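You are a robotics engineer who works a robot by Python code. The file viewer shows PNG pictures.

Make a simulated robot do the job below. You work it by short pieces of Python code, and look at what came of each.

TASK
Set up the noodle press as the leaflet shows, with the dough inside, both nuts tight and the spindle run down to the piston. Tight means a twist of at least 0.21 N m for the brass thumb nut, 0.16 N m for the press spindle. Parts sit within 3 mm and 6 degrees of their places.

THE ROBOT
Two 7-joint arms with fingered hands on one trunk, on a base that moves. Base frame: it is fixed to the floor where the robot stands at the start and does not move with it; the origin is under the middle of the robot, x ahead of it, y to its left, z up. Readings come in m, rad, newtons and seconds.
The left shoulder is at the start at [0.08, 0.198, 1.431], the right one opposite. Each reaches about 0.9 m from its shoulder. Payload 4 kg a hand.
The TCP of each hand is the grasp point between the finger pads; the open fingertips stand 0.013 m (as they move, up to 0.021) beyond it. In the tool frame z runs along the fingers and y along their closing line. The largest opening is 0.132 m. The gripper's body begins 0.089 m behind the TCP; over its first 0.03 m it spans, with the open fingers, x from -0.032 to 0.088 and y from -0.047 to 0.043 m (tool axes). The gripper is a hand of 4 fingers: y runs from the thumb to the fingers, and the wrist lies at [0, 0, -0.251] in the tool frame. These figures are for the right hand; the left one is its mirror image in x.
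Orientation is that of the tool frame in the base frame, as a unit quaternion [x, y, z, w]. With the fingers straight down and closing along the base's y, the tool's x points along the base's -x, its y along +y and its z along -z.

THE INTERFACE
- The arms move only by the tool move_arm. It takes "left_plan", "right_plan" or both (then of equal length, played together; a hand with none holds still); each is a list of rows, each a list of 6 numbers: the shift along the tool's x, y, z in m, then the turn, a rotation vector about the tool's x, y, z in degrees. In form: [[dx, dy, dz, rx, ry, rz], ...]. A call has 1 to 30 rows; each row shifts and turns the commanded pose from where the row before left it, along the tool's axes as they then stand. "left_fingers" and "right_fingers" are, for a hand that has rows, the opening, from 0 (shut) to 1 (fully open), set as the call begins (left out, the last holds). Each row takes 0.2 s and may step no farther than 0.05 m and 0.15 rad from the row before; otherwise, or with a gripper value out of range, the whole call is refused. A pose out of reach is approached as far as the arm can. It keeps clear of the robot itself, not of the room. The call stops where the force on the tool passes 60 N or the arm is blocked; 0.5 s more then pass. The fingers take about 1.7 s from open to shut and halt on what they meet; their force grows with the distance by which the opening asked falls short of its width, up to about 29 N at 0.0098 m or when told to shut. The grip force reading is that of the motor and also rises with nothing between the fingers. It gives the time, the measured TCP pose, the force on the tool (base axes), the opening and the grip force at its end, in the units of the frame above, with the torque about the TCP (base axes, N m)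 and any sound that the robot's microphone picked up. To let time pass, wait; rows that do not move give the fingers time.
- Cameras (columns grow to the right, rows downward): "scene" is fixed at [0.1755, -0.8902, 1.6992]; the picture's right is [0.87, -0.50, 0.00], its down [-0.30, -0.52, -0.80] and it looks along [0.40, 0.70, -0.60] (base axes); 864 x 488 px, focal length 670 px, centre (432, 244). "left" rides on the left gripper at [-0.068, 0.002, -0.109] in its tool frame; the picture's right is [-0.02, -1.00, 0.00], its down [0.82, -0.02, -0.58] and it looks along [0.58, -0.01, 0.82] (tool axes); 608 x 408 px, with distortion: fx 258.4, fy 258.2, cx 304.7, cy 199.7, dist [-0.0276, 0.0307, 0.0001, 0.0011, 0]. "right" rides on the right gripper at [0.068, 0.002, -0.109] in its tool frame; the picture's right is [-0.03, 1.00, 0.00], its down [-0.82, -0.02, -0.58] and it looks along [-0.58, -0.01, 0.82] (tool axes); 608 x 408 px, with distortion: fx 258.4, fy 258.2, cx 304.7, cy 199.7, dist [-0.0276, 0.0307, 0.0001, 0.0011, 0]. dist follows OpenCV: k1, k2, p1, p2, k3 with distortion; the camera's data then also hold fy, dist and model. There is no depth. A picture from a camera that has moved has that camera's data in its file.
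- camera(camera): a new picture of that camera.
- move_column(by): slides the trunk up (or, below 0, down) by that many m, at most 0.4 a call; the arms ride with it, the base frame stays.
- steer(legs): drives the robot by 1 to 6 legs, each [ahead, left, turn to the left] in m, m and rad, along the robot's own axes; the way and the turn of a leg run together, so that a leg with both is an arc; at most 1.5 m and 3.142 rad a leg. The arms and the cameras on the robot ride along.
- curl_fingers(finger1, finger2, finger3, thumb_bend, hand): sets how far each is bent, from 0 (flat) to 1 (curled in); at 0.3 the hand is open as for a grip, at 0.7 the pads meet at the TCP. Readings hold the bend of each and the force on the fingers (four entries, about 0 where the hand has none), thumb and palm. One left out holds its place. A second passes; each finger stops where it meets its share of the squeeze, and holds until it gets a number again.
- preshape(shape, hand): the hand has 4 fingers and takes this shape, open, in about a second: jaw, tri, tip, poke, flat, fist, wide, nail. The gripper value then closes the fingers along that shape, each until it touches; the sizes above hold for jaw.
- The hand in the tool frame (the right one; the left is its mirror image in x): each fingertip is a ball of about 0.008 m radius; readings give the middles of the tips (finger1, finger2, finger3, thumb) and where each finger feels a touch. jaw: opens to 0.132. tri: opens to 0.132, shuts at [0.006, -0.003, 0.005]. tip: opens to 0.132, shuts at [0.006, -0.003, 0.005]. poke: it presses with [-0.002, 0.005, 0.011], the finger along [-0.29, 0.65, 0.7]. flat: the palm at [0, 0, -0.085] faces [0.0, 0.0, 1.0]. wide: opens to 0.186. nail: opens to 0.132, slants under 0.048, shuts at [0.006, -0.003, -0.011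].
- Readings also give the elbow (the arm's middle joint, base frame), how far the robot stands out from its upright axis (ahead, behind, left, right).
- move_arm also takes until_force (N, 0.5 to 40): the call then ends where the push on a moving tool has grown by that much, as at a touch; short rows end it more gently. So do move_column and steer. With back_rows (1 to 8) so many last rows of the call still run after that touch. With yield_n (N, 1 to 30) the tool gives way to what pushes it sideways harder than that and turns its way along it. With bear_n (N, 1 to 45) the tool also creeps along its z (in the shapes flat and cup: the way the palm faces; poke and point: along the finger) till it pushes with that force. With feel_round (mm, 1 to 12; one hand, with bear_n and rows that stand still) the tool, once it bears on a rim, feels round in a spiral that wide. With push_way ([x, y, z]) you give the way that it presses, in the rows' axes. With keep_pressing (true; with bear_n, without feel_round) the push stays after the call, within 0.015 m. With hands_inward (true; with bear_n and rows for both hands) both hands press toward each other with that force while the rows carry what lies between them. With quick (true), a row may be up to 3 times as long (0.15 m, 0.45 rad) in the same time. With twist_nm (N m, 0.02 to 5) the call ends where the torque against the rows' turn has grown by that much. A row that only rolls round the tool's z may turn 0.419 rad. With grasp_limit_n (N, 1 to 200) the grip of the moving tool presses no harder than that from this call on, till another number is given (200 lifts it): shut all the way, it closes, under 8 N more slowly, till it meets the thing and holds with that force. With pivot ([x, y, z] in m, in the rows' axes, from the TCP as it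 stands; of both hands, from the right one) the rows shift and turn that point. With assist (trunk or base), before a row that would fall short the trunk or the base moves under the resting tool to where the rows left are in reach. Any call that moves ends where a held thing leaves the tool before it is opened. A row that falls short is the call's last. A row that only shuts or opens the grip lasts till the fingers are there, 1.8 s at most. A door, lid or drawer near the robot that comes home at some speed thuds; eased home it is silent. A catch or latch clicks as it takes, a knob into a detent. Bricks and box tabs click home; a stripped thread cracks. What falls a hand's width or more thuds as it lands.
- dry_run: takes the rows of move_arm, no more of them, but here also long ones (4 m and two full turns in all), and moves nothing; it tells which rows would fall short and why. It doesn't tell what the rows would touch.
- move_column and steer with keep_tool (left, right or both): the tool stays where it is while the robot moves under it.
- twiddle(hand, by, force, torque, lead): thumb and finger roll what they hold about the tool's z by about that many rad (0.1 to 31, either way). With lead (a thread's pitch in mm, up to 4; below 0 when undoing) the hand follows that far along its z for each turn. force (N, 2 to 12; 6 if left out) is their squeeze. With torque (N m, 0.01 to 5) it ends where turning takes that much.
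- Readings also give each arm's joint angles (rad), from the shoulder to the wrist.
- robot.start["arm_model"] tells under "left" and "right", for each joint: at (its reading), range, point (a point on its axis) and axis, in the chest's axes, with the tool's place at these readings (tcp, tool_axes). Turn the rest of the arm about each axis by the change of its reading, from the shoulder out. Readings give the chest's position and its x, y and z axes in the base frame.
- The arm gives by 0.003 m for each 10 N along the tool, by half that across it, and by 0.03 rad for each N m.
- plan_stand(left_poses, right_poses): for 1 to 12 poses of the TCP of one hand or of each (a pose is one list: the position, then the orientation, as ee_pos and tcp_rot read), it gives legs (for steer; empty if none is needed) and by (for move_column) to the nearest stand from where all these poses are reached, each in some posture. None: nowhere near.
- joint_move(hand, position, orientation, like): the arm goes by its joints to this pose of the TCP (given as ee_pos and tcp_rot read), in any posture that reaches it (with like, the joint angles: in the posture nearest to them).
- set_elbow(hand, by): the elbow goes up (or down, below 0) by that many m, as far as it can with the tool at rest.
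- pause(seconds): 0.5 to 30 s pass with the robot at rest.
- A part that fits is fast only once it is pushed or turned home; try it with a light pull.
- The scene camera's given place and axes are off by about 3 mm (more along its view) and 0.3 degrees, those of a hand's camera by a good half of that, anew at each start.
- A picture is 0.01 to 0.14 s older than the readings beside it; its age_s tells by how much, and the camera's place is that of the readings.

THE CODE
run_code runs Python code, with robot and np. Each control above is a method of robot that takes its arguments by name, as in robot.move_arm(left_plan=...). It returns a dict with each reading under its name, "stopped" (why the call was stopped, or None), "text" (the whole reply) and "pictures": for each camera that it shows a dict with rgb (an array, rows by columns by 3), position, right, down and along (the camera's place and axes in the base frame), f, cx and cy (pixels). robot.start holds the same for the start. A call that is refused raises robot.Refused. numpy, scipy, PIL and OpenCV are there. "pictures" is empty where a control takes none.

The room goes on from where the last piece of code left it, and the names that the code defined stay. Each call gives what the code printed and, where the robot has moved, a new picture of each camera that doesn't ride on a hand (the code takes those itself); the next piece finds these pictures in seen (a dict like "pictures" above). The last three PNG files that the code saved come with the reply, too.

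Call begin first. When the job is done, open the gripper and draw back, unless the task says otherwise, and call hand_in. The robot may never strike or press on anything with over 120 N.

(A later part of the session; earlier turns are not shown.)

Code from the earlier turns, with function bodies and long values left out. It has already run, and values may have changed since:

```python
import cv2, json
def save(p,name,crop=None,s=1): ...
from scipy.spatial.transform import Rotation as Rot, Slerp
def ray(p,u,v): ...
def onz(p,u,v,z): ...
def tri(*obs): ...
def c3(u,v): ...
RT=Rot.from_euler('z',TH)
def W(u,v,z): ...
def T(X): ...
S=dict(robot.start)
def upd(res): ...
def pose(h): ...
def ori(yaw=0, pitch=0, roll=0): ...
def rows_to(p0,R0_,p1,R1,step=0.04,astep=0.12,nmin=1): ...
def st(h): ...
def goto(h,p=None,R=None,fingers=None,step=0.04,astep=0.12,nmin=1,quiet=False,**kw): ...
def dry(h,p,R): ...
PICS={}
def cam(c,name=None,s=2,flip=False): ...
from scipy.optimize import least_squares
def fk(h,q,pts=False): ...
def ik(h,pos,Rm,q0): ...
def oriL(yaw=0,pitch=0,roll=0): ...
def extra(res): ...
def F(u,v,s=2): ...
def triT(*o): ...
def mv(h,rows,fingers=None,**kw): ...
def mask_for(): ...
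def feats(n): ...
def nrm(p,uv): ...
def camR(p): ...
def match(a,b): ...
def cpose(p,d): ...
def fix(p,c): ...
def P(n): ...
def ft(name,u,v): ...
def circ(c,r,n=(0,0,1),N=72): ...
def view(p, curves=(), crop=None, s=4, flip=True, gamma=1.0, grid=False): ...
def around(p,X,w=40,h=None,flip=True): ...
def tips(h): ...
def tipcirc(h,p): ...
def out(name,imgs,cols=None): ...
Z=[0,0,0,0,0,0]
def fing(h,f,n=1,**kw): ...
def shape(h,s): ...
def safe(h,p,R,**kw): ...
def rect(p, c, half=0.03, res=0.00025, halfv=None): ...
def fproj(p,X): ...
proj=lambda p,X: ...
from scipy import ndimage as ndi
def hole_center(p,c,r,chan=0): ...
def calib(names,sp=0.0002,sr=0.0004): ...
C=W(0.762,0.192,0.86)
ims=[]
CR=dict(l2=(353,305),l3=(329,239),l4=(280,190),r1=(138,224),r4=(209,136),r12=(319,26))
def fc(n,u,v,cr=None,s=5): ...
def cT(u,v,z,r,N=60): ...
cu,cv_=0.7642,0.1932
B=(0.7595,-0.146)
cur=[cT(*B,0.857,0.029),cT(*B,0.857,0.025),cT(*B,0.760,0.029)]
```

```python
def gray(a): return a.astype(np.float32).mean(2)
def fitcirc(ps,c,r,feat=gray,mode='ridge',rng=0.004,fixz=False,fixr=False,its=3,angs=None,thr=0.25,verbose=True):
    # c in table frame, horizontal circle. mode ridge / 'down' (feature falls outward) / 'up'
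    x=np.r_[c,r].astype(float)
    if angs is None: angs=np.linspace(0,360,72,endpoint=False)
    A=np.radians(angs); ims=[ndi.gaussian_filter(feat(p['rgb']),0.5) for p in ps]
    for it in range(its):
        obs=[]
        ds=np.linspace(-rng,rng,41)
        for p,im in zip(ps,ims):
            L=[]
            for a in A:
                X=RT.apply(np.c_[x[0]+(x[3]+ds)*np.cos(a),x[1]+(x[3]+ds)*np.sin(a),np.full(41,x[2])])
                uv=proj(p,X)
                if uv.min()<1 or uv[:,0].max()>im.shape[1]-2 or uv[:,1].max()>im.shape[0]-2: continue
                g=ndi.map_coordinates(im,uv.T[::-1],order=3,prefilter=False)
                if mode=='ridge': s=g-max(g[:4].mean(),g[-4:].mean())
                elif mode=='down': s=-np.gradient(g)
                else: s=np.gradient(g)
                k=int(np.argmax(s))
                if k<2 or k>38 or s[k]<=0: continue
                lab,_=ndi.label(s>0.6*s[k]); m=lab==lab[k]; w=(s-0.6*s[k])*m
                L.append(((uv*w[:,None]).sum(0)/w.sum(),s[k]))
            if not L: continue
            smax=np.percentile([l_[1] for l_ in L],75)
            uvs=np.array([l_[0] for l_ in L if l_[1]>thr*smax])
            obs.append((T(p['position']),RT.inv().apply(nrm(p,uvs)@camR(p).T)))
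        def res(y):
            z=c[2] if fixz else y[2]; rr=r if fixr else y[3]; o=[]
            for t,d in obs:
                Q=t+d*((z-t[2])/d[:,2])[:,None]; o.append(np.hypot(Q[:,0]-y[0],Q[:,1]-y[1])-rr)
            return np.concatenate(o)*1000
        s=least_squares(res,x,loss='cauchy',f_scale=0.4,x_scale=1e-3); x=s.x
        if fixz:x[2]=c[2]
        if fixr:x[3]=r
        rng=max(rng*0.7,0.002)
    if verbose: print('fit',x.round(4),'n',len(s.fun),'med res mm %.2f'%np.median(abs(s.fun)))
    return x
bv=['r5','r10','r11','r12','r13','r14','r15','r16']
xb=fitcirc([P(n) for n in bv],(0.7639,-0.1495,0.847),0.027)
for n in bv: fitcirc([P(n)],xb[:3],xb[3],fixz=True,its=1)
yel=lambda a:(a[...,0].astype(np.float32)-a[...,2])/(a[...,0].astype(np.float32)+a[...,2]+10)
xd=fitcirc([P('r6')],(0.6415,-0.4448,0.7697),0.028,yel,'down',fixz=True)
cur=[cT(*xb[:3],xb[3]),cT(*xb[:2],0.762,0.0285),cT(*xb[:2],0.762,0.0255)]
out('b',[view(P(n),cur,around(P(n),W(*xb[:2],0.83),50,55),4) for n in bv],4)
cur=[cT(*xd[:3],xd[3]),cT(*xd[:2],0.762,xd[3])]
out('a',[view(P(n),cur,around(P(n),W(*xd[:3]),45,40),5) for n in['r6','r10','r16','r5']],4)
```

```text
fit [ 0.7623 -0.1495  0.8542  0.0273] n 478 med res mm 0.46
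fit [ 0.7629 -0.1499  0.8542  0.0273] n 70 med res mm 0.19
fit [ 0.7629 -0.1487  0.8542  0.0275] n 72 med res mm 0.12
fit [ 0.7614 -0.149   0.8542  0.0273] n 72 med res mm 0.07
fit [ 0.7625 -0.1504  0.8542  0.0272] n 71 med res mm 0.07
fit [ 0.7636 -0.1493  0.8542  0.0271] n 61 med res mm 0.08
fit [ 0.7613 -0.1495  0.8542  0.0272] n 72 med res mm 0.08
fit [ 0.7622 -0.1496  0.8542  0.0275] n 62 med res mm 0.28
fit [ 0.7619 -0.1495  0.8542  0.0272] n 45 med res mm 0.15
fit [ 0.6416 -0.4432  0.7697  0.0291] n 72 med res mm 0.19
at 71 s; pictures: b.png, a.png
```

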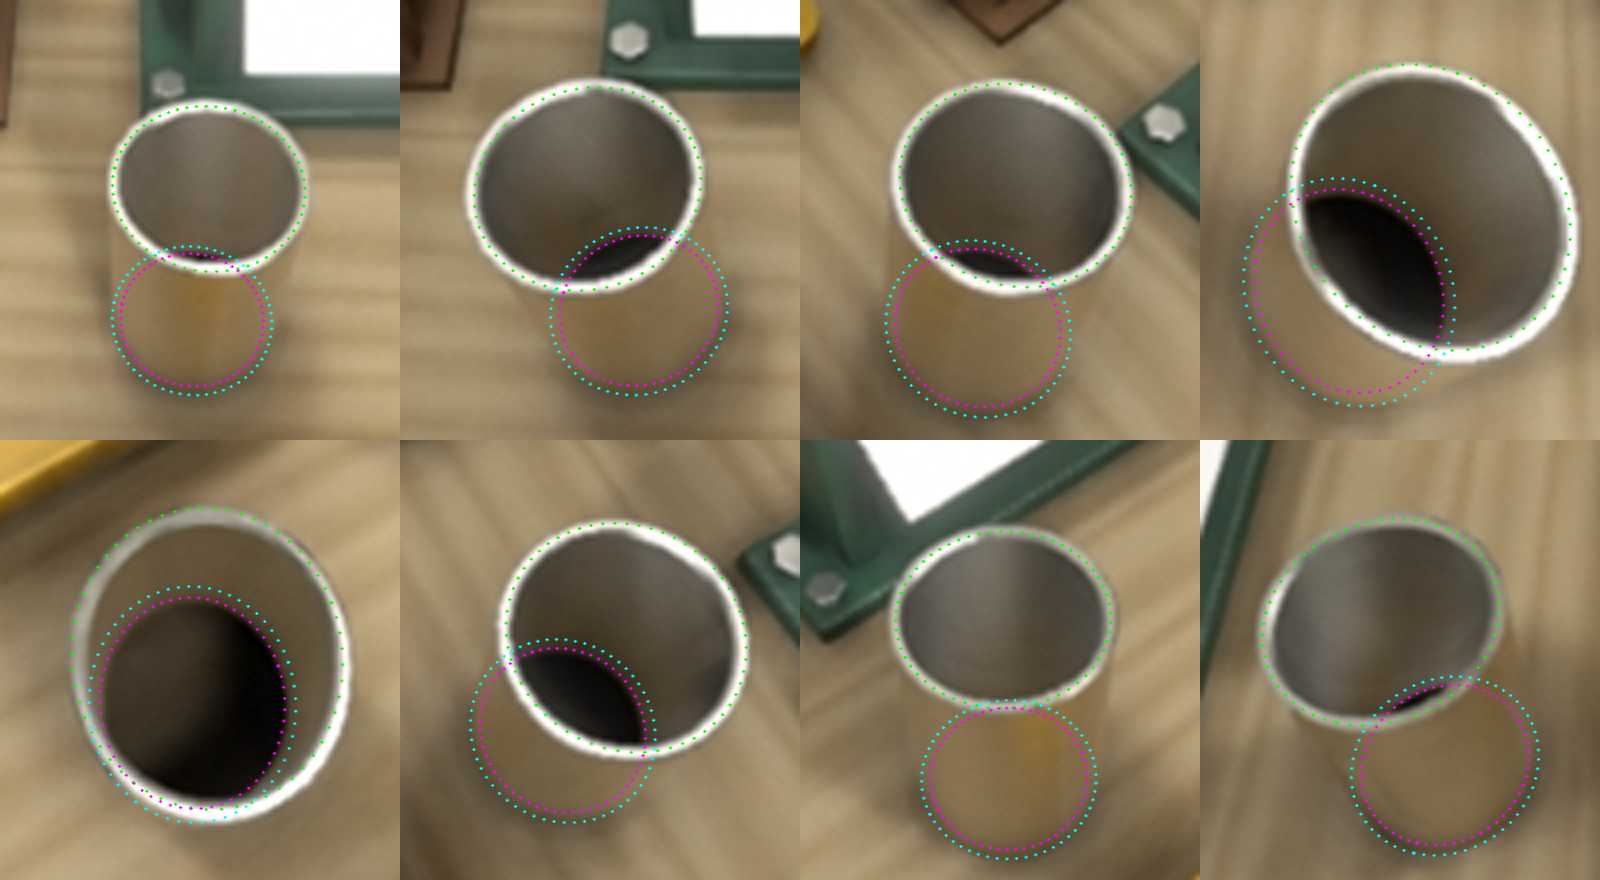

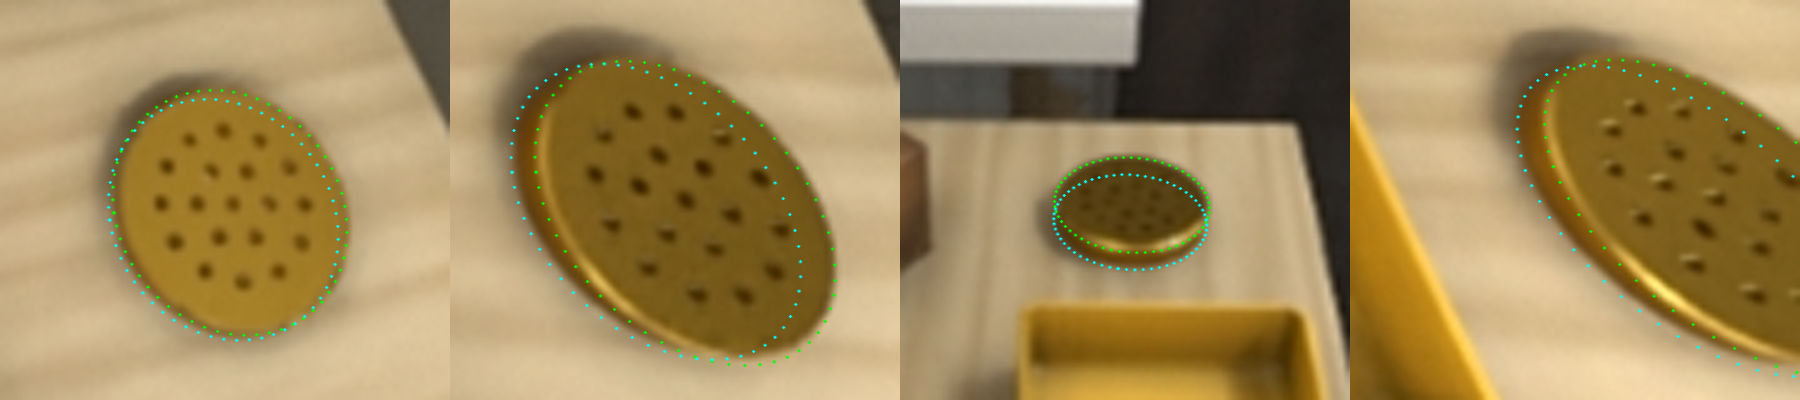

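```python
safe('right',W(0.72,-0.05,0.93),ori(0,0),astep=0.14)
print(dry('left',W(0.68,0.25,1.06),oriL(-90,0)))
print(dry('left',W(0.68,0.20,1.07),oriL(-90,25)))
```

```text
right t=73.6 T [ 0.7209 -0.0503  0.9307] zax [ 0.0044  0.0035 -1.    ] yaw 0.1 F [ 0.3  0.1 -0.3] M [-0.007 -0.029 -0.01 ] gap 0.1318 grip 0.0 stop None
every row is in reach
left fingertips at the last pose, as now bent (base frame): [[0.526, 0.401, 1.056], [0.535, 0.366, 1.056], [0.679, 0.401, 1.057], [0.67, 0.436, 1.057]]
every row is in reach
left fingertips at the last pose, as now bent (base frame): [[0.539, 0.349, 1.059], [0.546, 0.317, 1.074], [0.69, 0.352, 1.074], [0.683, 0.384, 1.059]]
at 74 s; pictures: scene
```

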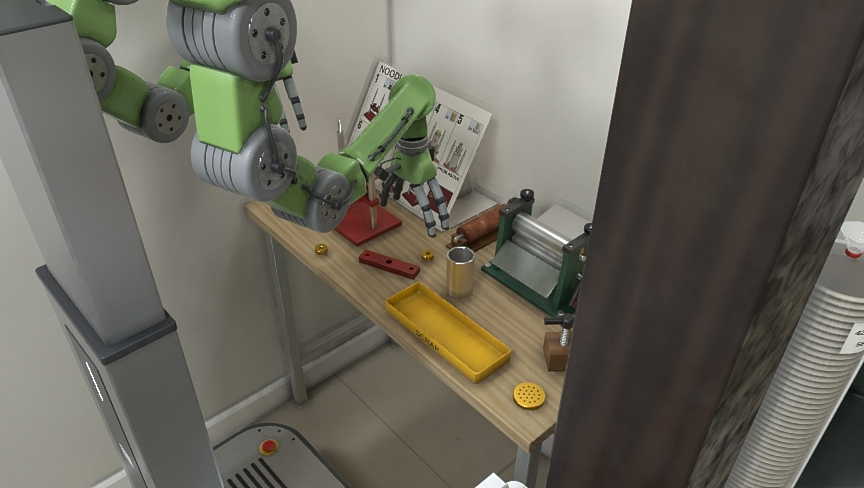

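```python
safe('left',W(0.68,0.20,1.07),oriL(-90,25))
fing('right',0.38)
HV=[]
for i,yw in enumerate([0,-90,-45]):
    safe('right',W(0.70,-0.02,0.98),ori(yw,0),astep=0.14)
    n='lh%d'%i; PICS[n]=cam('left'); HV.append((n,pose('right')))
out('a',[view(P(n),[],(154,30,454,330),2,gamma=0.7) for n,_ in HV],3)
```

```text
left t=76.6 T [0.6803 0.1994 1.0715] zax [ 0.0002 -0.4227 -0.9063] yaw 90.1 F [ 0.2  0.5 -0.2] M [ 0.027 -0.017  0.01 ] gap 0.1317 grip 0.0 stop None
right t=79.6 T [ 0.6985 -0.0186  0.9805] zax [ 0.0018 -0.0022 -1.    ] yaw 0.3 F [ 0.   0.2 -0.9] M [-0.005 -0.019  0.01 ] gap 0.0504 grip 0.0 stop None
right t=82.5 T [ 0.7017 -0.019   0.9798] zax [ 0.  0. -1.] yaw -90.4 F [0.1 0.2 0.5] M [-0.012  0.034  0.02 ] gap 0.0504 grip 0.0 stop None
right t=84.1 T [ 0.6989 -0.0209  0.9796] zax [-0.0047 -0.0043 -1.    ] yaw -44.4 F [-0.2  0.3 -0.4] M [-0.034 -0.012  0.   ] gap 0.0504 grip 0.1 stop None
at 84 s; pictures: scene, a.png
```

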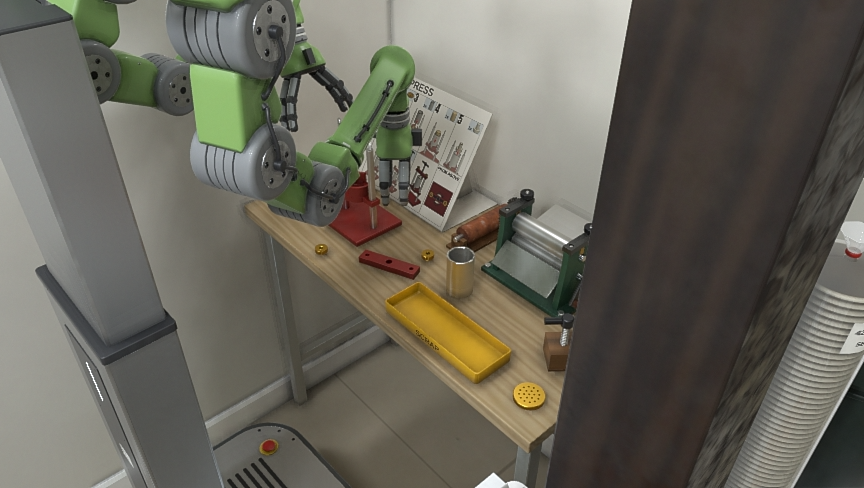

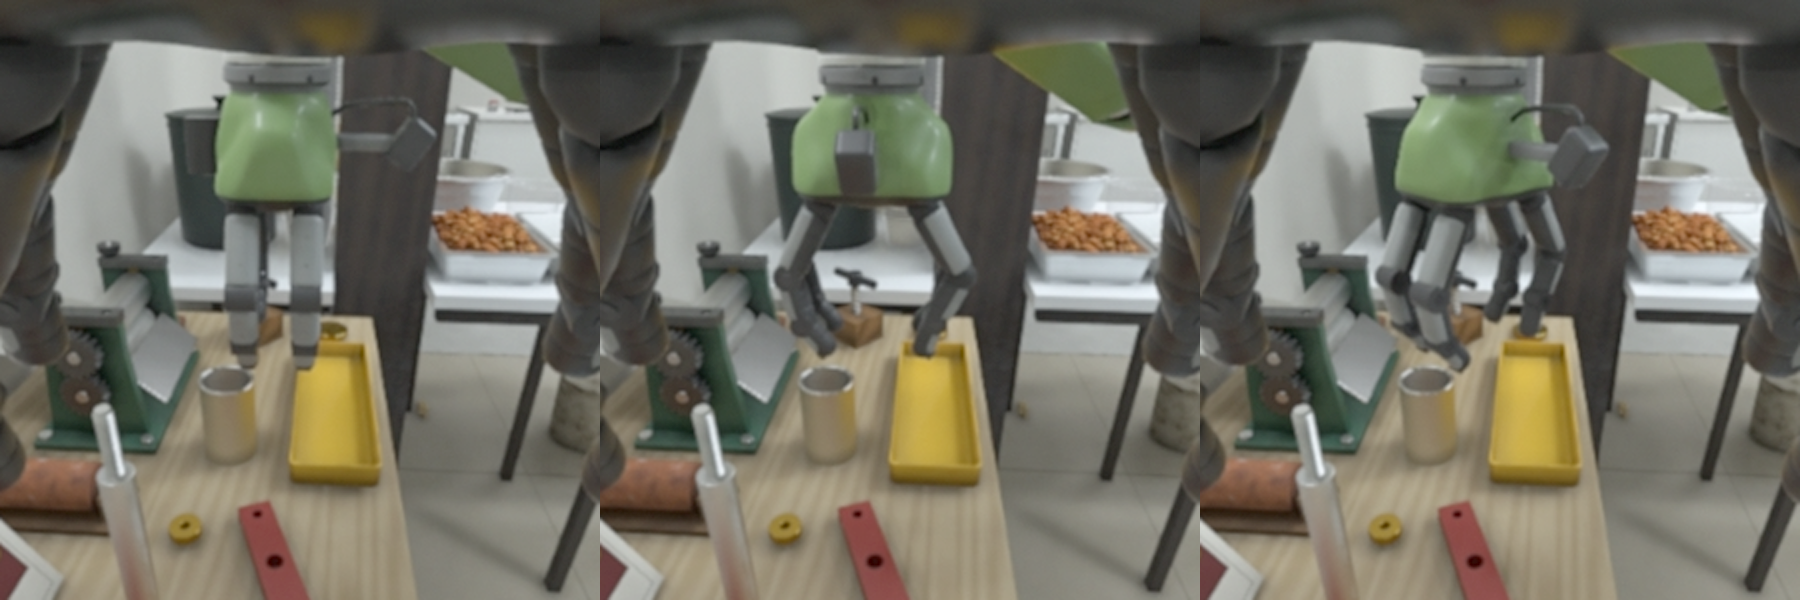

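```python
def rectplane(p,O,ex,ey,xr,yr,res=0.0004,grid=0.01,gamma=0.7):
    xs=np.arange(xr[0],xr[1],res)+res/2;ys=np.arange(yr[0],yr[1],res)+res/2
    X,Y=np.meshgrid(xs,ys); Q=O+X.ravel()[:,None]*ex+Y.ravel()[:,None]*ey
    uv=fproj(p,Q).reshape(*X.shape,2).astype(np.float32)
    a=cv2.remap(p['rgb'],uv[...,0],uv[...,1],cv2.INTER_CUBIC); a=(255*(a/255.)**gamma).astype(np.uint8)
    if grid:
        for x in np.arange(np.ceil(xr[0]/grid),xr[1]/grid):
            i=int(round((x*grid-xr[0])/res-.5))
            cv2.putText(a,'%d'%round(x*grid*1000),(i-8,10),0,0.33,(255,255,0),1) if x%2==0 else None
            for y in np.arange(np.ceil(yr[0]/grid),yr[1]/grid):
                j=int(round((y*grid-yr[0])/res-.5)); cv2.circle(a,(i,j),1,(255,0,0) if(x==0 or y==0) else (0,255,255),-1)
        for y in np.arange(np.ceil(yr[0]/grid),yr[1]/grid):
            j=int(round((y*grid-yr[0])/res-.5)); cv2.putText(a,'%d'%round(y*grid*1000),(0,j+4),0,0.33,(255,255,0),1) if y%2==0 else None
    return a
ims=[]
(n0,(p0,Ra)),(n1_,(p1,Rb))=HV[0],HV[1]
ims.append(rectplane(P(n0),p0+Ra.apply([0,0.01,0]),Ra.apply([1,0,0]),Ra.apply([0,0,1]),(-0.08,0.11),(-0.18,0.03)))
ims.append(rectplane(P(n1_),p1+Rb.apply([0.08,0,0]),Rb.apply([0,1,0]),Rb.apply([0,0,1]),(-0.09,0.09),(-0.18,0.03)))
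ims.append(rectplane(P(n1_),p1+Rb.apply([0.018,0,0]),Rb.apply([0,1,0]),Rb.apply([0,0,1]),(-0.09,0.09),(-0.18,0.03)))
out('a',ims,3)
```

```text
at 84 s; pictures: a.png
```

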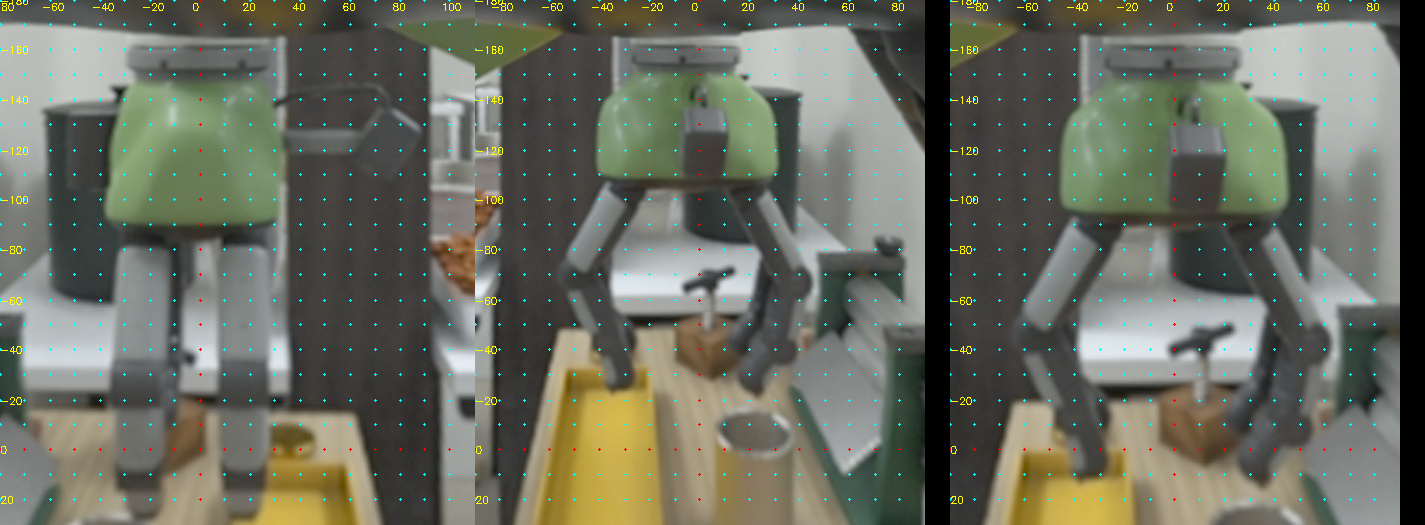

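```python
safe('right',W(0.66,-0.25,0.98),ori(20,0),astep=0.14)
safe('left',W(0.64,0.24,1.05),oriL(-60,10))
res=upd(robot.steer(legs=[[0.018,0.048,0.0]]))
print(res['stopped'],T(S['robot x, y, heading'][:2]+[0]),S['robot x, y, heading'],S['stands out']); st('left');st('right')
for h,p_,R_ in(('right',W(0.6416,-0.4435,0.775),ori(0)),('right',W(0.6416,-0.4435,0.775),ori(60)),('right',W(0.764,0.193,0.86),ori(60)),('right',W(0.764,0.193,1.1),ori(60))):
    print(dry(h,p_,R_).split('\n')[0])
```

```text
right t=86.4 T [ 0.6598 -0.2487  0.9806] zax [ 0.0038  0.0042 -1.    ] yaw 19.9 F [-0.1  0.5  0.5] M [-0.026 -0.025  0.01 ] gap 0.0504 grip 0.1 stop None
  >> ["left hand out of reach, approached as far as the arm can: row 4 (row 4: the arm would meet the robot's body; short by 0.006 m and 0.052 rad)"]
left t=87.9 T [0.6499 0.2276 1.0565] zax [ 0.0801 -0.2309 -0.9697] yaw 111.2 F [ 0.1 -0.6  0.1] M [-0.007 -0.029 -0.02 ] gap 0.1317 grip 0.0 stop None
None [0.269  0.0763 0.    ] [0.2438, 0.137, 0.237] [0.488, 0.275, 0.322, 0.349]
left t=89.5 T [0.6715 0.2804 1.0549] zax [ 0.0791 -0.2381 -0.968 ] yaw 111.2 F [ 0.1 -0.   0.1] M [-0.037  0.019  0.   ] gap 0.1317 grip 0.0 stop None
right t=89.5 T [ 0.6803 -0.198   0.982 ] zax [ 0.  0. -1.] yaw 19.6 F [ 0.8 -0.2  0.2] M [-0.01   0.044  0.01 ] gap 0.0504 grip 0.1 stop None
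every row is in reach
every row is in reach
every row is in reach
every row is in reach
at 89 s; pictures: scene
```

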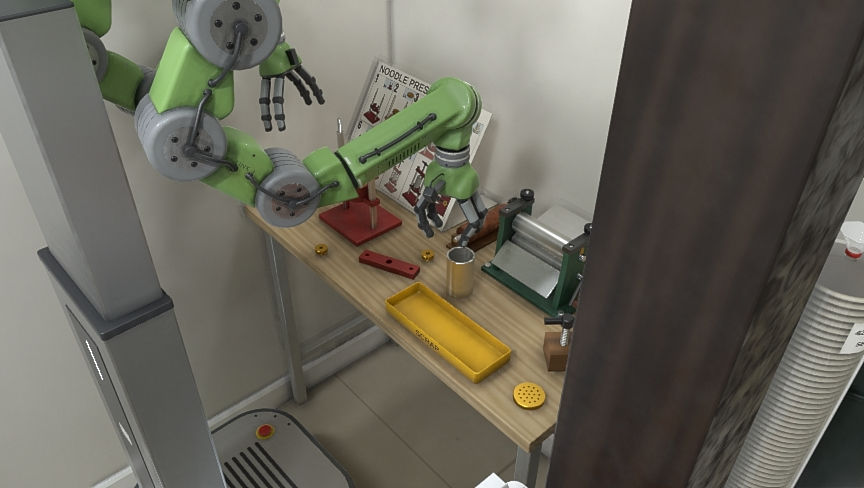

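```python
safe('right',W(0.63,-0.40,0.95),ori(60,0),fingers=0.55,astep=0.14)
safe('right',W(0.6416,-0.4435,0.85),ori(60,0))
PICS['rd1']=cam('right'); p=P('rd1')
xd=fitcirc([p],(0.6416,-0.4435,0.7697),0.029,yel,'down',fixz=True)
out('a',[view(p,[cT(*xd[:3],xd[3])],None,2)])
for uv in[(680,510),(600,475),(709,438),(632,413)]: print(T(onz(P('r6'),*F(*uv),0.802)))
for uv in[(600,597),(637,765)]: print('tray',T(onz(P('r6'),*F(*uv),0.785)))
```

```text
right t=91.7 T [ 0.6277 -0.4009  0.948 ] zax [ 0.0029  0.0034 -1.    ] yaw 59.9 F [ 0.2  0.6 -1. ] M [-0.005 -0.019  0.   ] gap 0.0719 grip 0.1 stop None
right t=92.8 T [ 0.6428 -0.4443  0.8483] zax [-0.0013  0.0081 -1.    ] yaw 59.9 F [0.4 0.4 0.1] M [ 0.024  0.015 -0.01 ] gap 0.072 grip 0.2 stop None
fit [ 0.6427 -0.4453  0.7697  0.0293] n 60 med res mm 0.23
[ 0.7169 -0.4285  0.802 ]
[ 0.7564 -0.3858  0.802 ]
[ 0.7634 -0.4687  0.802 ]
[ 0.7998 -0.4229  0.802 ]
tray [ 0.6828 -0.3645  0.785 ]
tray [ 0.594  -0.3592  0.785 ]
at 93 s; pictures: scene, a.png
```

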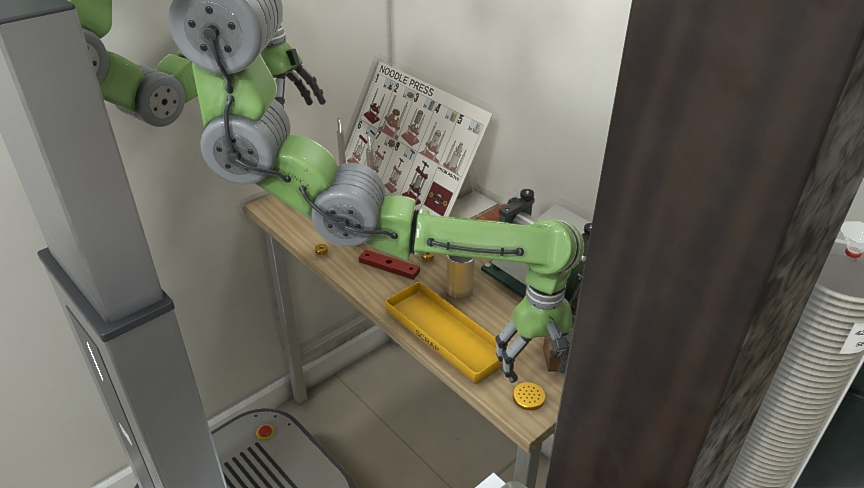

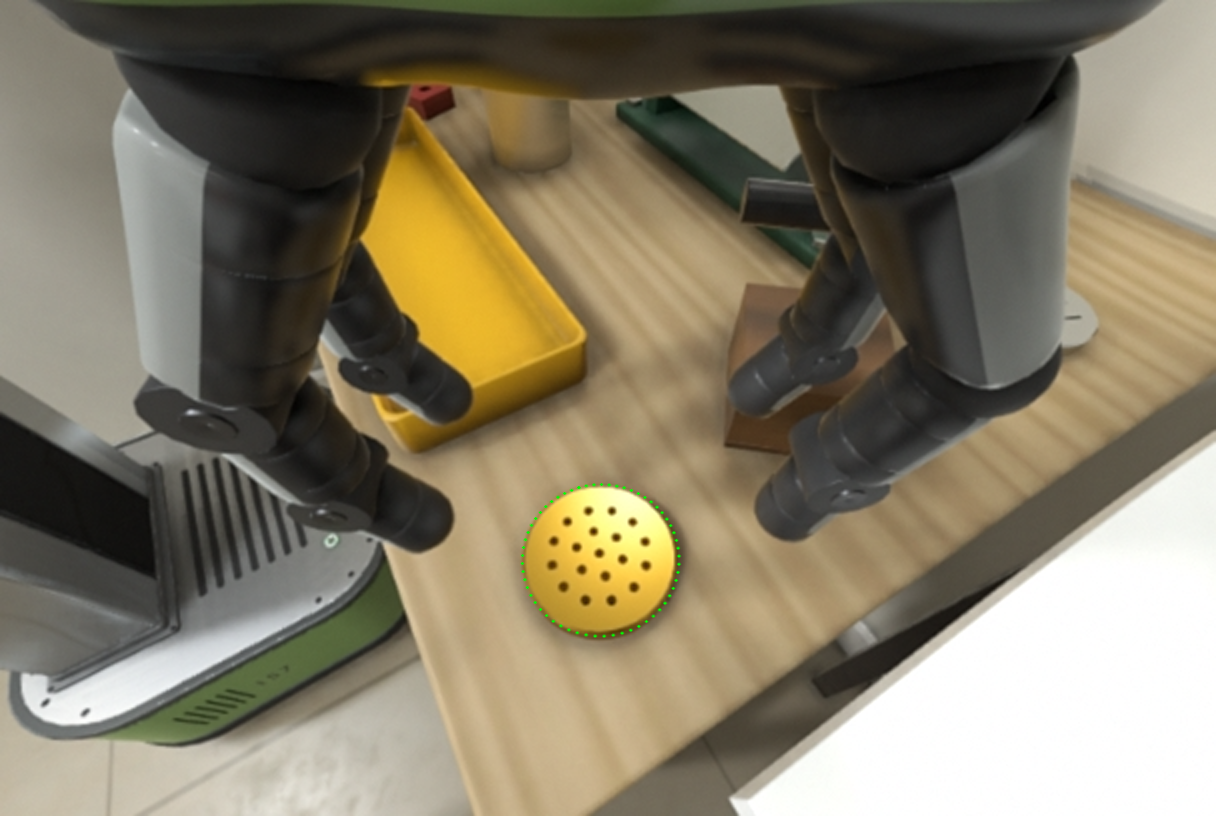

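```python
Xd=T(onz(P('rd1'),*F(599,553),0.7697)); print(Xd, triT(ft('rd1',599,553),ft('r6',741.5,631.5),(P('r10'),607-529,407-331)))
def fine(h,p,R,tol=0.0005,n=3,**kw):
    for i in range(n):
        p0,R0_=pose(h)
        if np.linalg.norm(p0-p)<tol and (R0_.inv()*R).magnitude()<0.006: break
        res=goto(h,p,R,quiet=True,**kw)
        if res['stopped']: break
    st(h)
def down(h,d,f=2.0,step=0.002,dirv=(0,0,-1),**kw):
    p0,R0_=pose(h); n=int(np.ceil(abs(d)/step)); n=min(n,30)
    v=R0_.inv().apply(RT.apply(np.array(dirv,float))*d/n)
    res=mv(h,[[float(x) for x in v]+[0,0,0]]*n,until_force=f,**kw); st(h); return res
def ff(h): print(h,'tips',np.array(S[h+'_fingertips']).round(4).tolist(),'ff',S[h+'_finger forces'],'bend',S[h+'_bend'])
goto('right',W(Xd[0],Xd[1],0.79),ori(60),fingers=0.48,step=0.02)
fine('right',W(Xd[0],Xd[1],0.787),ori(60))
res=down('right',0.02,2.0,0.001); ff('right')
p=fix(cam('right'),'r'); out('a',[view(p,tipcirc('right',p),None,2)])
```

```text
[ 0.6424 -0.445   0.7697] (array([ 0.6419, -0.4451,  0.7706]), array([0.4, 0.7, 0.4]))
right t=93.9 T [ 0.6416 -0.4453  0.7906] zax [-0.0003 -0.0045 -1.    ] yaw 59.9 F [-0.4  0.1  0.3] M [-0.01   0.044  0.02 ] gap 0.0627 grip 0.0 stop None
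right t=95.5 T [ 0.6419 -0.4436  0.7867] zax [ 0.  0. -1.] yaw 60.2 F [-0.2  0.   0.3] M [-0.002 -0.01  -0.01 ] gap 0.0628 grip 0.0 stop None
  >> ["stopped in row 15 (right hand): the force on the tool changed by as much as was asked; the commanded pose now lies on the row's line, as far along as the tool got"]
right t=98.9 T [ 0.6421 -0.4436  0.7751] zax [-0.0018 -0.0008 -1.    ] yaw 60.2 F [ 0.1 -0.5  0.1] M [ 0.    0.   -0.04] gap 0.0631 grip 0.1 stop stopped in row 15 (right hand): the force on the tool changed by as much as was asked; the commanded pose now lies on the row's line, as far along as the tool got
right tips [[0.0178, 0.0398, 0.0057], [-0.0181, 0.0397, 0.0048], [-0.0171, -0.0392, 0.0044], [0.0178, -0.0392, 0.005]] ff [0.1, 0.0, 0.1, 0.0, 0.0, 0.0] bend [0.51, 0.51, 0.51, 0.51]
at 99 s; pictures: scene, a.png
```

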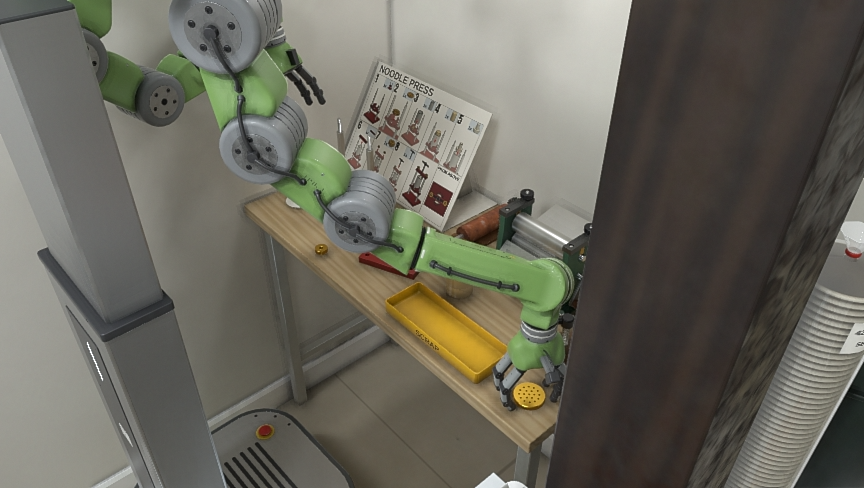

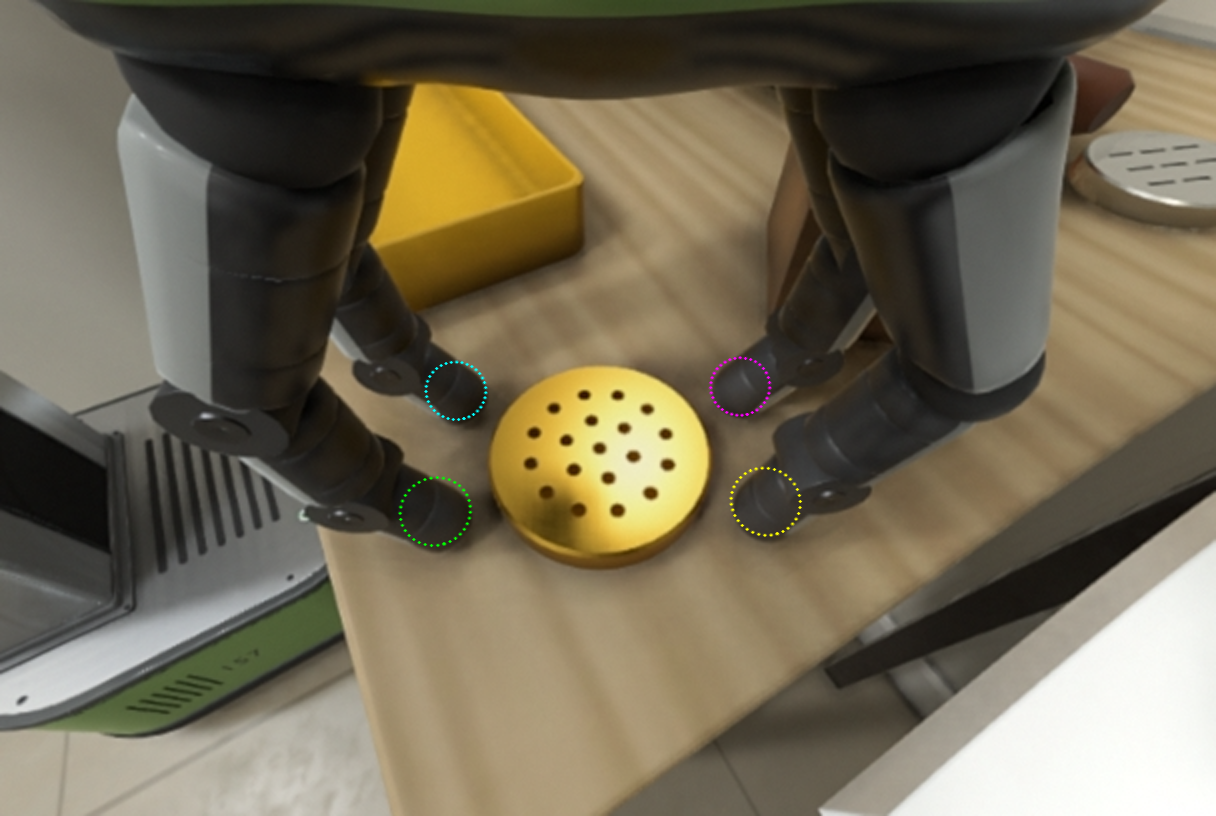

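```python
res=mv('right',[Z]*3,0.0,grasp_limit_n=10,bear_n=2); st('right'); ff('right'); print(extra(res))
res=mv('right',[[0,0,-0.003,0,0,0]]*4+[Z]*3); st('right'); ff('right'); print(res['text'])
p=fix(cam('right'),'r'); out('a',[view(p,tipcirc('right',p),(180,120,430,320),4)])
```

```text
right t=100.7 T [ 0.6407 -0.4433  0.7742] zax [-0.0018 -0.0008 -1.    ] yaw 60.2 F [-0.8 -0.1  2.1] M [ 0.007  0.029 -0.01 ] gap 0.0435 grip 9.7 stop None
right tips [[0.0175, 0.0296, 0.0052], [-0.0183, 0.0294, 0.0058], [-0.0181, -0.0283, 0.0049], [0.019, -0.029, 0.0056]] ff [10.8, 8.5, 8.2, 0.0, 8.9, 0.1] bend [0.57, 0.58, 0.58, 0.57]
["right joints allow a turn about the tool's z of: [3.665, -2.269]", 'stops so far: 1']
right t=102.8 T [ 0.6404 -0.4425  0.7852] zax [-0.0018 -0.0008 -1.    ] yaw 60.2 F [-0.6  1.1 -2.9] M [ 0.027 -0.017 -0.04 ] gap 0.0435 grip 10.7 stop None
right tips [[0.0175, 0.0296, 0.0052], [-0.0183, 0.0294, 0.0058], [-0.0181, -0.0283, 0.0049], [0.019, -0.029, 0.0056]] ff [8.9, 8.2, 7.7, 0.0, 8.6, 0.1] bend [0.57, 0.58, 0.58, 0.57]
time: 102.8
left_ee_pos: [0.5871, 0.4229, 1.0566]
left_tcp_rot: [0.878, -0.461, 0.108, 0.061]
left_wrist_force: [0.1, -0.3, -0.1]
left_mean force: [0.04, -0.15, -0.15]
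left_moment: [-0.01, -0.01, -0.01]
left_finger_gap: 0.1317
left_grip_force: 0.1
left_shape: jaw
left_bend: [0.3, 0.3, 0.3, 0.3]
left_finger forces: [0.0, 0.0, 0.1, 0.0, 0.1, 0.0]
left_fingertips: [[-0.0177, 0.0741, 0.0052], [0.0179, 0.0742, 0.0055], [0.018, -0.0738, 0.0046], [-0.018, -0.0741, 0.0052]]
left_joint angles: [0.201, -0.716, 1.337, 1.45, 1.443, -2.723, -1.679]
left_elbow: [0.2924, 0.3561, 1.1862]
right_ee_pos: [0.726, -0.2808, 0.7852]
right_tcp_rot: [-0.6, 0.8, 0.0, -0.001]
right_wrist_force: [-0.8, 0.9, -2.9]
right_mean force: [0.17, 0.0, -1.91]
right_moment: [0.03, -0.01, -0.04]
right_finger_gap: 0.0435
right_grip_force: 10.7
right_shape: jaw
right_bend: [0.57, 0.58, 0.58, 0.57]
right_finger forces: [8.9, 8.2, 7.7, 0.0, 8.6, 0.1]
right_fingertips: [[0.0175, 0.0296, 0.0052], [-0.0183, 0.0294, 0.0058], [-0.0181, -0.0283, 0.0049], [0.019, -0.029, 0.0056]]
right_touch: [[0.0153, 0.0256, 0.0066], [-0.0149, 0.0241, 0.0061], [-0.0151, -0.0228, 0.0047], [0.0169, -0.0242, 0.0063]]
right_joint angles: [0.841, 0.105, 0.525, 0.698, 2.674, 1.583, -0.791]
right_elbow: [0.4894, -0.121, 1.1453]
right joints allow a turn about the tool's z of: [3.84, -2.269]
trunk travel left (down, up): [-0.838, 0.002]
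robot x, y, heading: [0.2438, 0.1367, 0.237]
stands out: [0.486, 0.275, 0.316, 0.608]
chest position: [0.2471, 0.1378, 1.4273]
chest axes: [[0.9725, 0.2328, -0.0016], [-0.2328, 0.9725, 0.001], [0.0017, -0.0006, 1.0]]
stops so far: 1
at 103 s; pictures: scene, a.png
```

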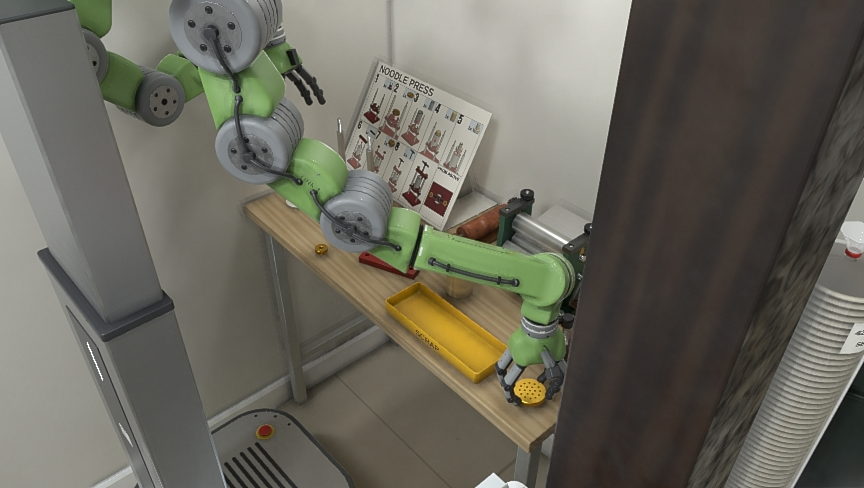

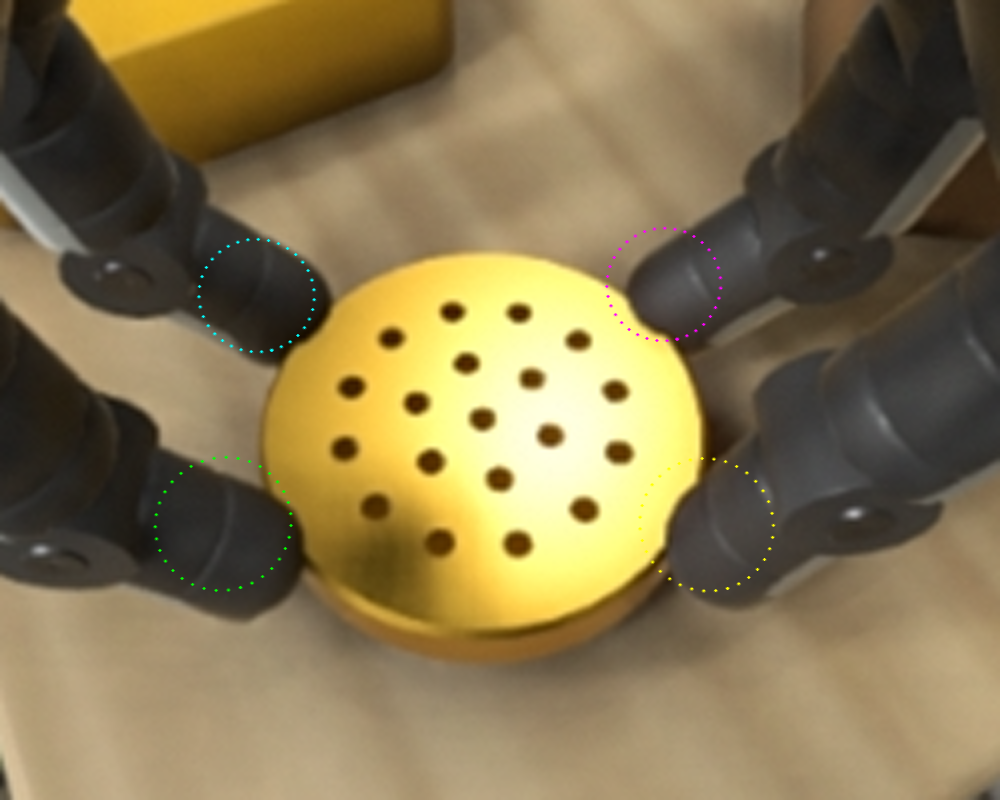

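```python
def fm(h,s=1.0):
    res=upd(robot.pause(seconds=s)); return T(S[h+'_wrist_force'])
def curl(h,**kw):
    res=upd(robot.curl_fingers(hand=h,**kw)); ff(h); print(' touch',S.get(h+'_touch') if h+'_touch' in res else None,res['stopped'],[x for x in extra(res) if 'stops so far' not in x]); return res
mv('right',[[0,0,0.003,0,0,0]]*2); st('right')
res=curl('right',finger2=0.47,thumb_bend=0.47)
print(fm('right')); ff('right')
p=fix(cam('right'),'r'); out('a',[view(p,tipcirc('right',p),(180,120,430,320),4)])
```

```text
right t=103.5 T [ 0.6414 -0.4437  0.7807] zax [ 0.  0. -1.] yaw 60.2 F [-0.6  0.1 -2. ] M [0.026 0.025 0.01 ] gap 0.0435 grip 9.7 stop None
right tips [[0.0175, 0.0296, 0.0052], [-0.018, 0.041, 0.0059], [-0.0181, -0.0283, 0.0049], [0.0186, -0.0451, 0.0048]] ff [4.4, 0.0, 4.3, 0.0, 0.0, 0.1] bend [0.57, 0.5, 0.58, 0.48]
 touch [[0.0152, 0.0246, 0.0059], None, [-0.0148, -0.0243, 0.006], None] None []
[ 0.9685  0.1788 -1.6   ]
right tips [[0.0175, 0.0296, 0.0052], [-0.018, 0.041, 0.0059], [-0.0181, -0.0283, 0.0049], [0.0186, -0.0434, 0.0051]] ff [4.3, 0.0, 4.4, 0.0, 0.0, 0.0] bend [0.57, 0.5, 0.58, 0.48]
at 105 s; pictures: scene, a.png
```

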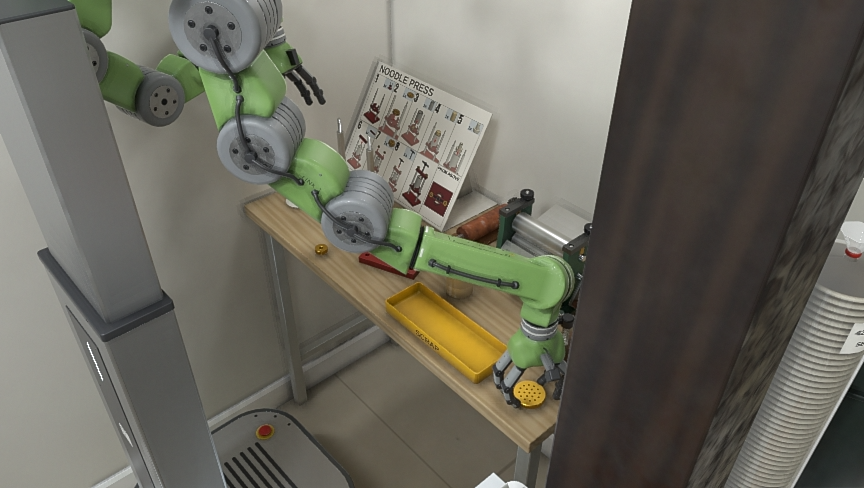

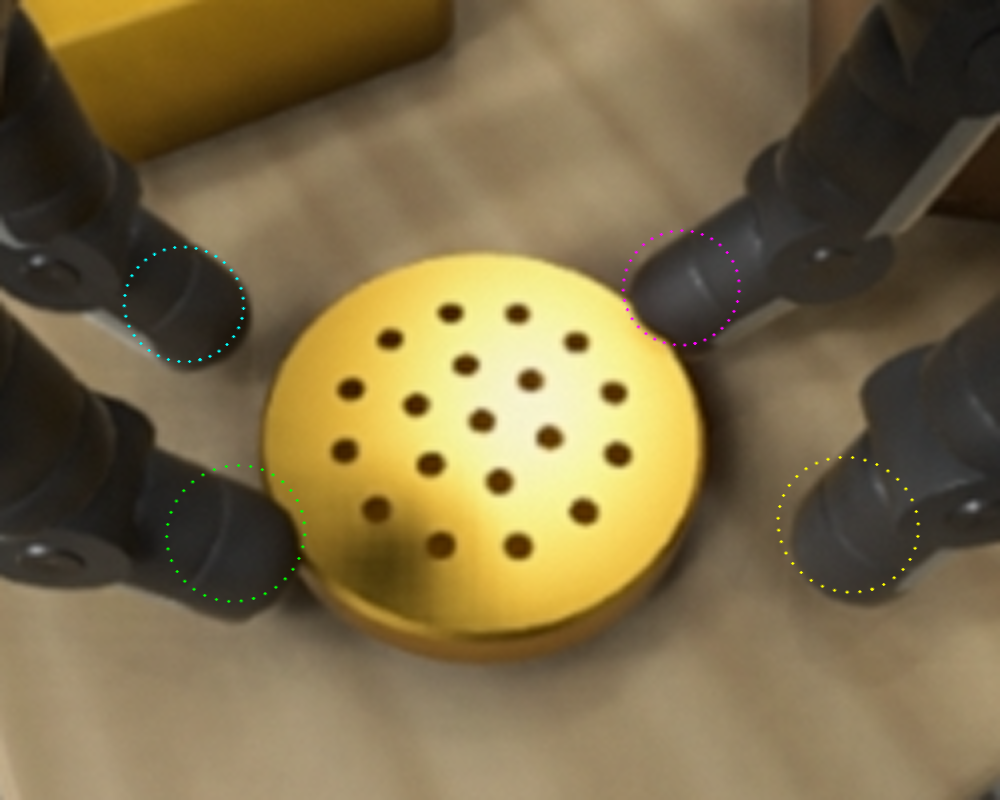

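```python
for i in range(4):
    res=upd(robot.pause(seconds=0.5)); p=cam('right'); pp,R=pose('right')
    print(pp,S['right_tcp_rot'],p['position'],R.inv().apply(p['position']-pp),(R.inv()*Rot.from_matrix(camR(p))).as_rotvec())
    mv('right',[[0,0,0.0005*(-1)**(i+1),0,0,0]]); p=cam('right'); pp,R=pose('right')
    print(pp,S['right_tcp_rot'],p['position'],R.inv().apply(p['position']-pp),(R.inv()*Rot.from_matrix(camR(p))).as_rotvec())
ff('right')
```

```text
[ 0.7269 -0.2815  0.7807] [-0.6, 0.8, 0.0, -0.001] [ 0.7065 -0.3478  0.8892] [ 0.0695  0.0012 -0.1084] [-0.4798 -0.4924  1.5426]
[ 0.7269 -0.2815  0.7807] [-0.6, 0.8, 0.0, -0.001] [ 0.7065 -0.3478  0.8892] [ 0.0695  0.0012 -0.1084] [-0.4798 -0.4924  1.5426]
[ 0.7269 -0.2815  0.7807] [-0.6, 0.8, 0.0, -0.001] [ 0.7065 -0.3478  0.8892] [ 0.0695  0.0012 -0.1084] [-0.4798 -0.4924  1.5426]
[ 0.728  -0.2808  0.7788] [-0.6, 0.8, 0.0, -0.001] [ 0.7084 -0.3464  0.8901] [ 0.0686  0.0006 -0.1112] [-0.4794 -0.4936  1.5397]
[ 0.7279 -0.2808  0.7787] [-0.6, 0.8, 0.0, -0.001] [ 0.7084 -0.3464  0.89  ] [ 0.0686  0.0005 -0.1112] [-0.4794 -0.4935  1.5396]
[ 0.7279 -0.2808  0.7788] [-0.6, 0.8, 0.0, -0.001] [ 0.7084 -0.3464  0.8901] [ 0.0686  0.0005 -0.1112] [-0.4796 -0.4935  1.5397]
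[ 0.7279 -0.2808  0.779 ] [-0.6, 0.8, 0.0, -0.001] [ 0.7084 -0.3464  0.8903] [ 0.0686  0.0005 -0.1112] [-0.4795 -0.4934  1.5396]
[ 0.7282 -0.2809  0.7784] [-0.6, 0.8, 0.0, -0.001] [ 0.7087 -0.3465  0.8897] [ 0.0686  0.0005 -0.1112] [-0.4795 -0.4937  1.5397]
right tips [[0.0175, 0.0296, 0.0052], [-0.018, 0.041, 0.0059], [-0.0181, -0.0283, 0.0049], [0.0186, -0.0434, 0.0051]] ff [4.4, 0.1, 4.3, 0.0, 0.0, 0.0] bend [0.57, 0.5, 0.58, 0.48]
at 109 s; pictures: scene
```

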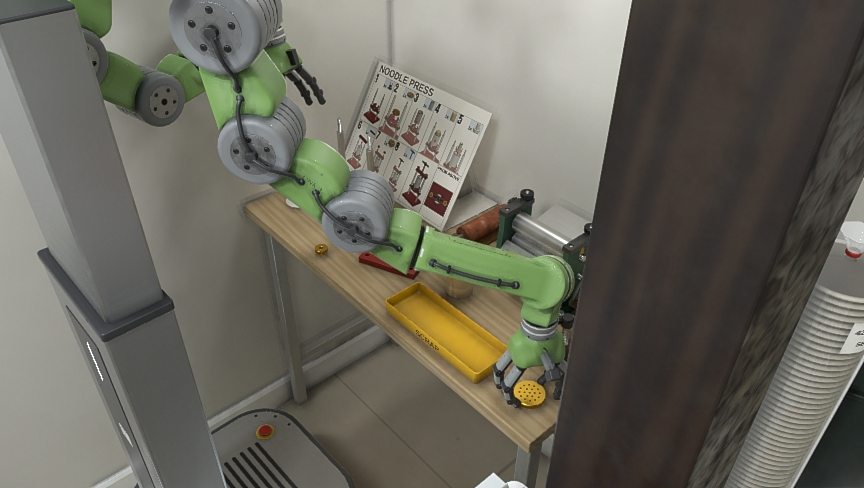

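```python
LOG={'left':[],'right':[]}
_cam=cam
def cam(c,name=None,s=2,flip=False):
    p=_cam(c,name,s,flip)
    if c!='scene':
        pp,R=pose(c); LOG[c].append(np.r_[R.inv().apply(p['position']-pp),(R.inv()*Rot.from_matrix(camR(p))).as_rotvec()])
    return p
res=mv('right',[Z]*3,0.0,grasp_limit_n=10); ff('right')
goto('right',W(0.642,-0.444,0.83),step=0.01); ff('right'); cam('right')
goto('right',W(0.642,-0.43,0.98),step=0.025); cam('right')
for c in[(0.66,0.335,0.98),(0.68,0.335,0.98),(0.66,0.335,0.94)]:
    print(c,dry('left',W(*c),oriL(-50,0)).split('\n')[0])
```

```text
right tips [[0.0175, 0.0296, 0.0052], [-0.019, 0.0282, 0.0045], [-0.0183, -0.0291, 0.0045], [0.0188, -0.0305, 0.0043]] ff [0.1, 0.1, 0.0, 0.0, 0.0, 0.0] bend [0.56, 0.58, 0.57, 0.56]
right t=112.2 T [ 0.6404 -0.445   0.8312] zax [ 0.  0. -1.] yaw 60.2 F [ 0.2  0.8 -1. ] M [-0.019  0.005  0.   ] gap 0.0017 grip 0.1 stop None
right tips [[0.0177, 0.0139, 0.0043], [-0.0176, 0.0083, 0.0044], [-0.0178, -0.0121, 0.0063], [0.0181, -0.0068, 0.006]] ff [0.1, 0.1, 0.0, 0.0, 0.0, 0.0] bend [0.66, 0.7, 0.67, 0.7]
right t=113.9 T [ 0.6428 -0.4297  0.9801] zax [ 0.0008 -0.0018 -1.    ] yaw 60.2 F [ 0.1  0.3 -0.3] M [0.012 0.007 0.   ] gap 0.0 grip 9.6 stop None
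(0.66, 0.335, 0.98) every row is in reach
(0.68, 0.335, 0.98) every row is in reach
(0.66, 0.335, 0.94) every row is in reach
at 114 s; pictures: scene
```

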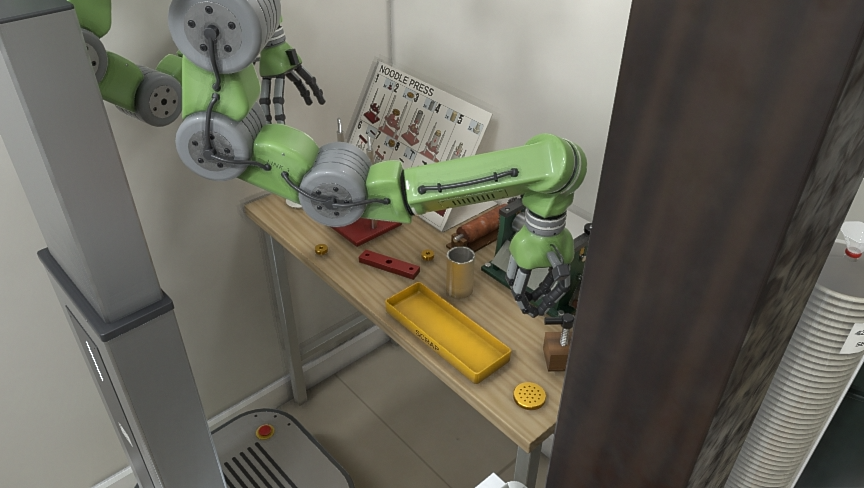

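```python
safe('left',W(0.66,0.335,0.98),oriL(-50,0)); cam('left','l6',flip=True)
goto('right',W(0.642,-0.445,0.85),ori(60),fingers=0.5)
PICS['rd2']=cam('right'); p=P('rd2')
xd=fitcirc([p],(0.642,-0.445,0.7700),0.029,yel,'down',fixz=True)
out('a',[view(p,[cT(*xd[:3],xd[3])],None,2)])
```

```text
left t=115.7 T [0.6603 0.3362 0.9813] zax [ 0.0015  0.0061 -1.    ] yaw 129.7 F [-0.2  0.3 -0.1] M [-0.002 -0.01   0.03 ] gap 0.1317 grip 0.0 stop None
right t=117.0 T [ 0.6426 -0.444   0.8507] zax [-0.0034  0.0029 -1.    ] yaw 59.8 F [ 0.7 -0.3 -0.1] M [-0.02   0.046  0.02 ] gap 0.0657 grip 0.1 stop None
fit [ 0.6431 -0.445   0.77    0.0291] n 61 med res mm 0.21
at 117 s; pictures: scene, l6.png, a.png
```

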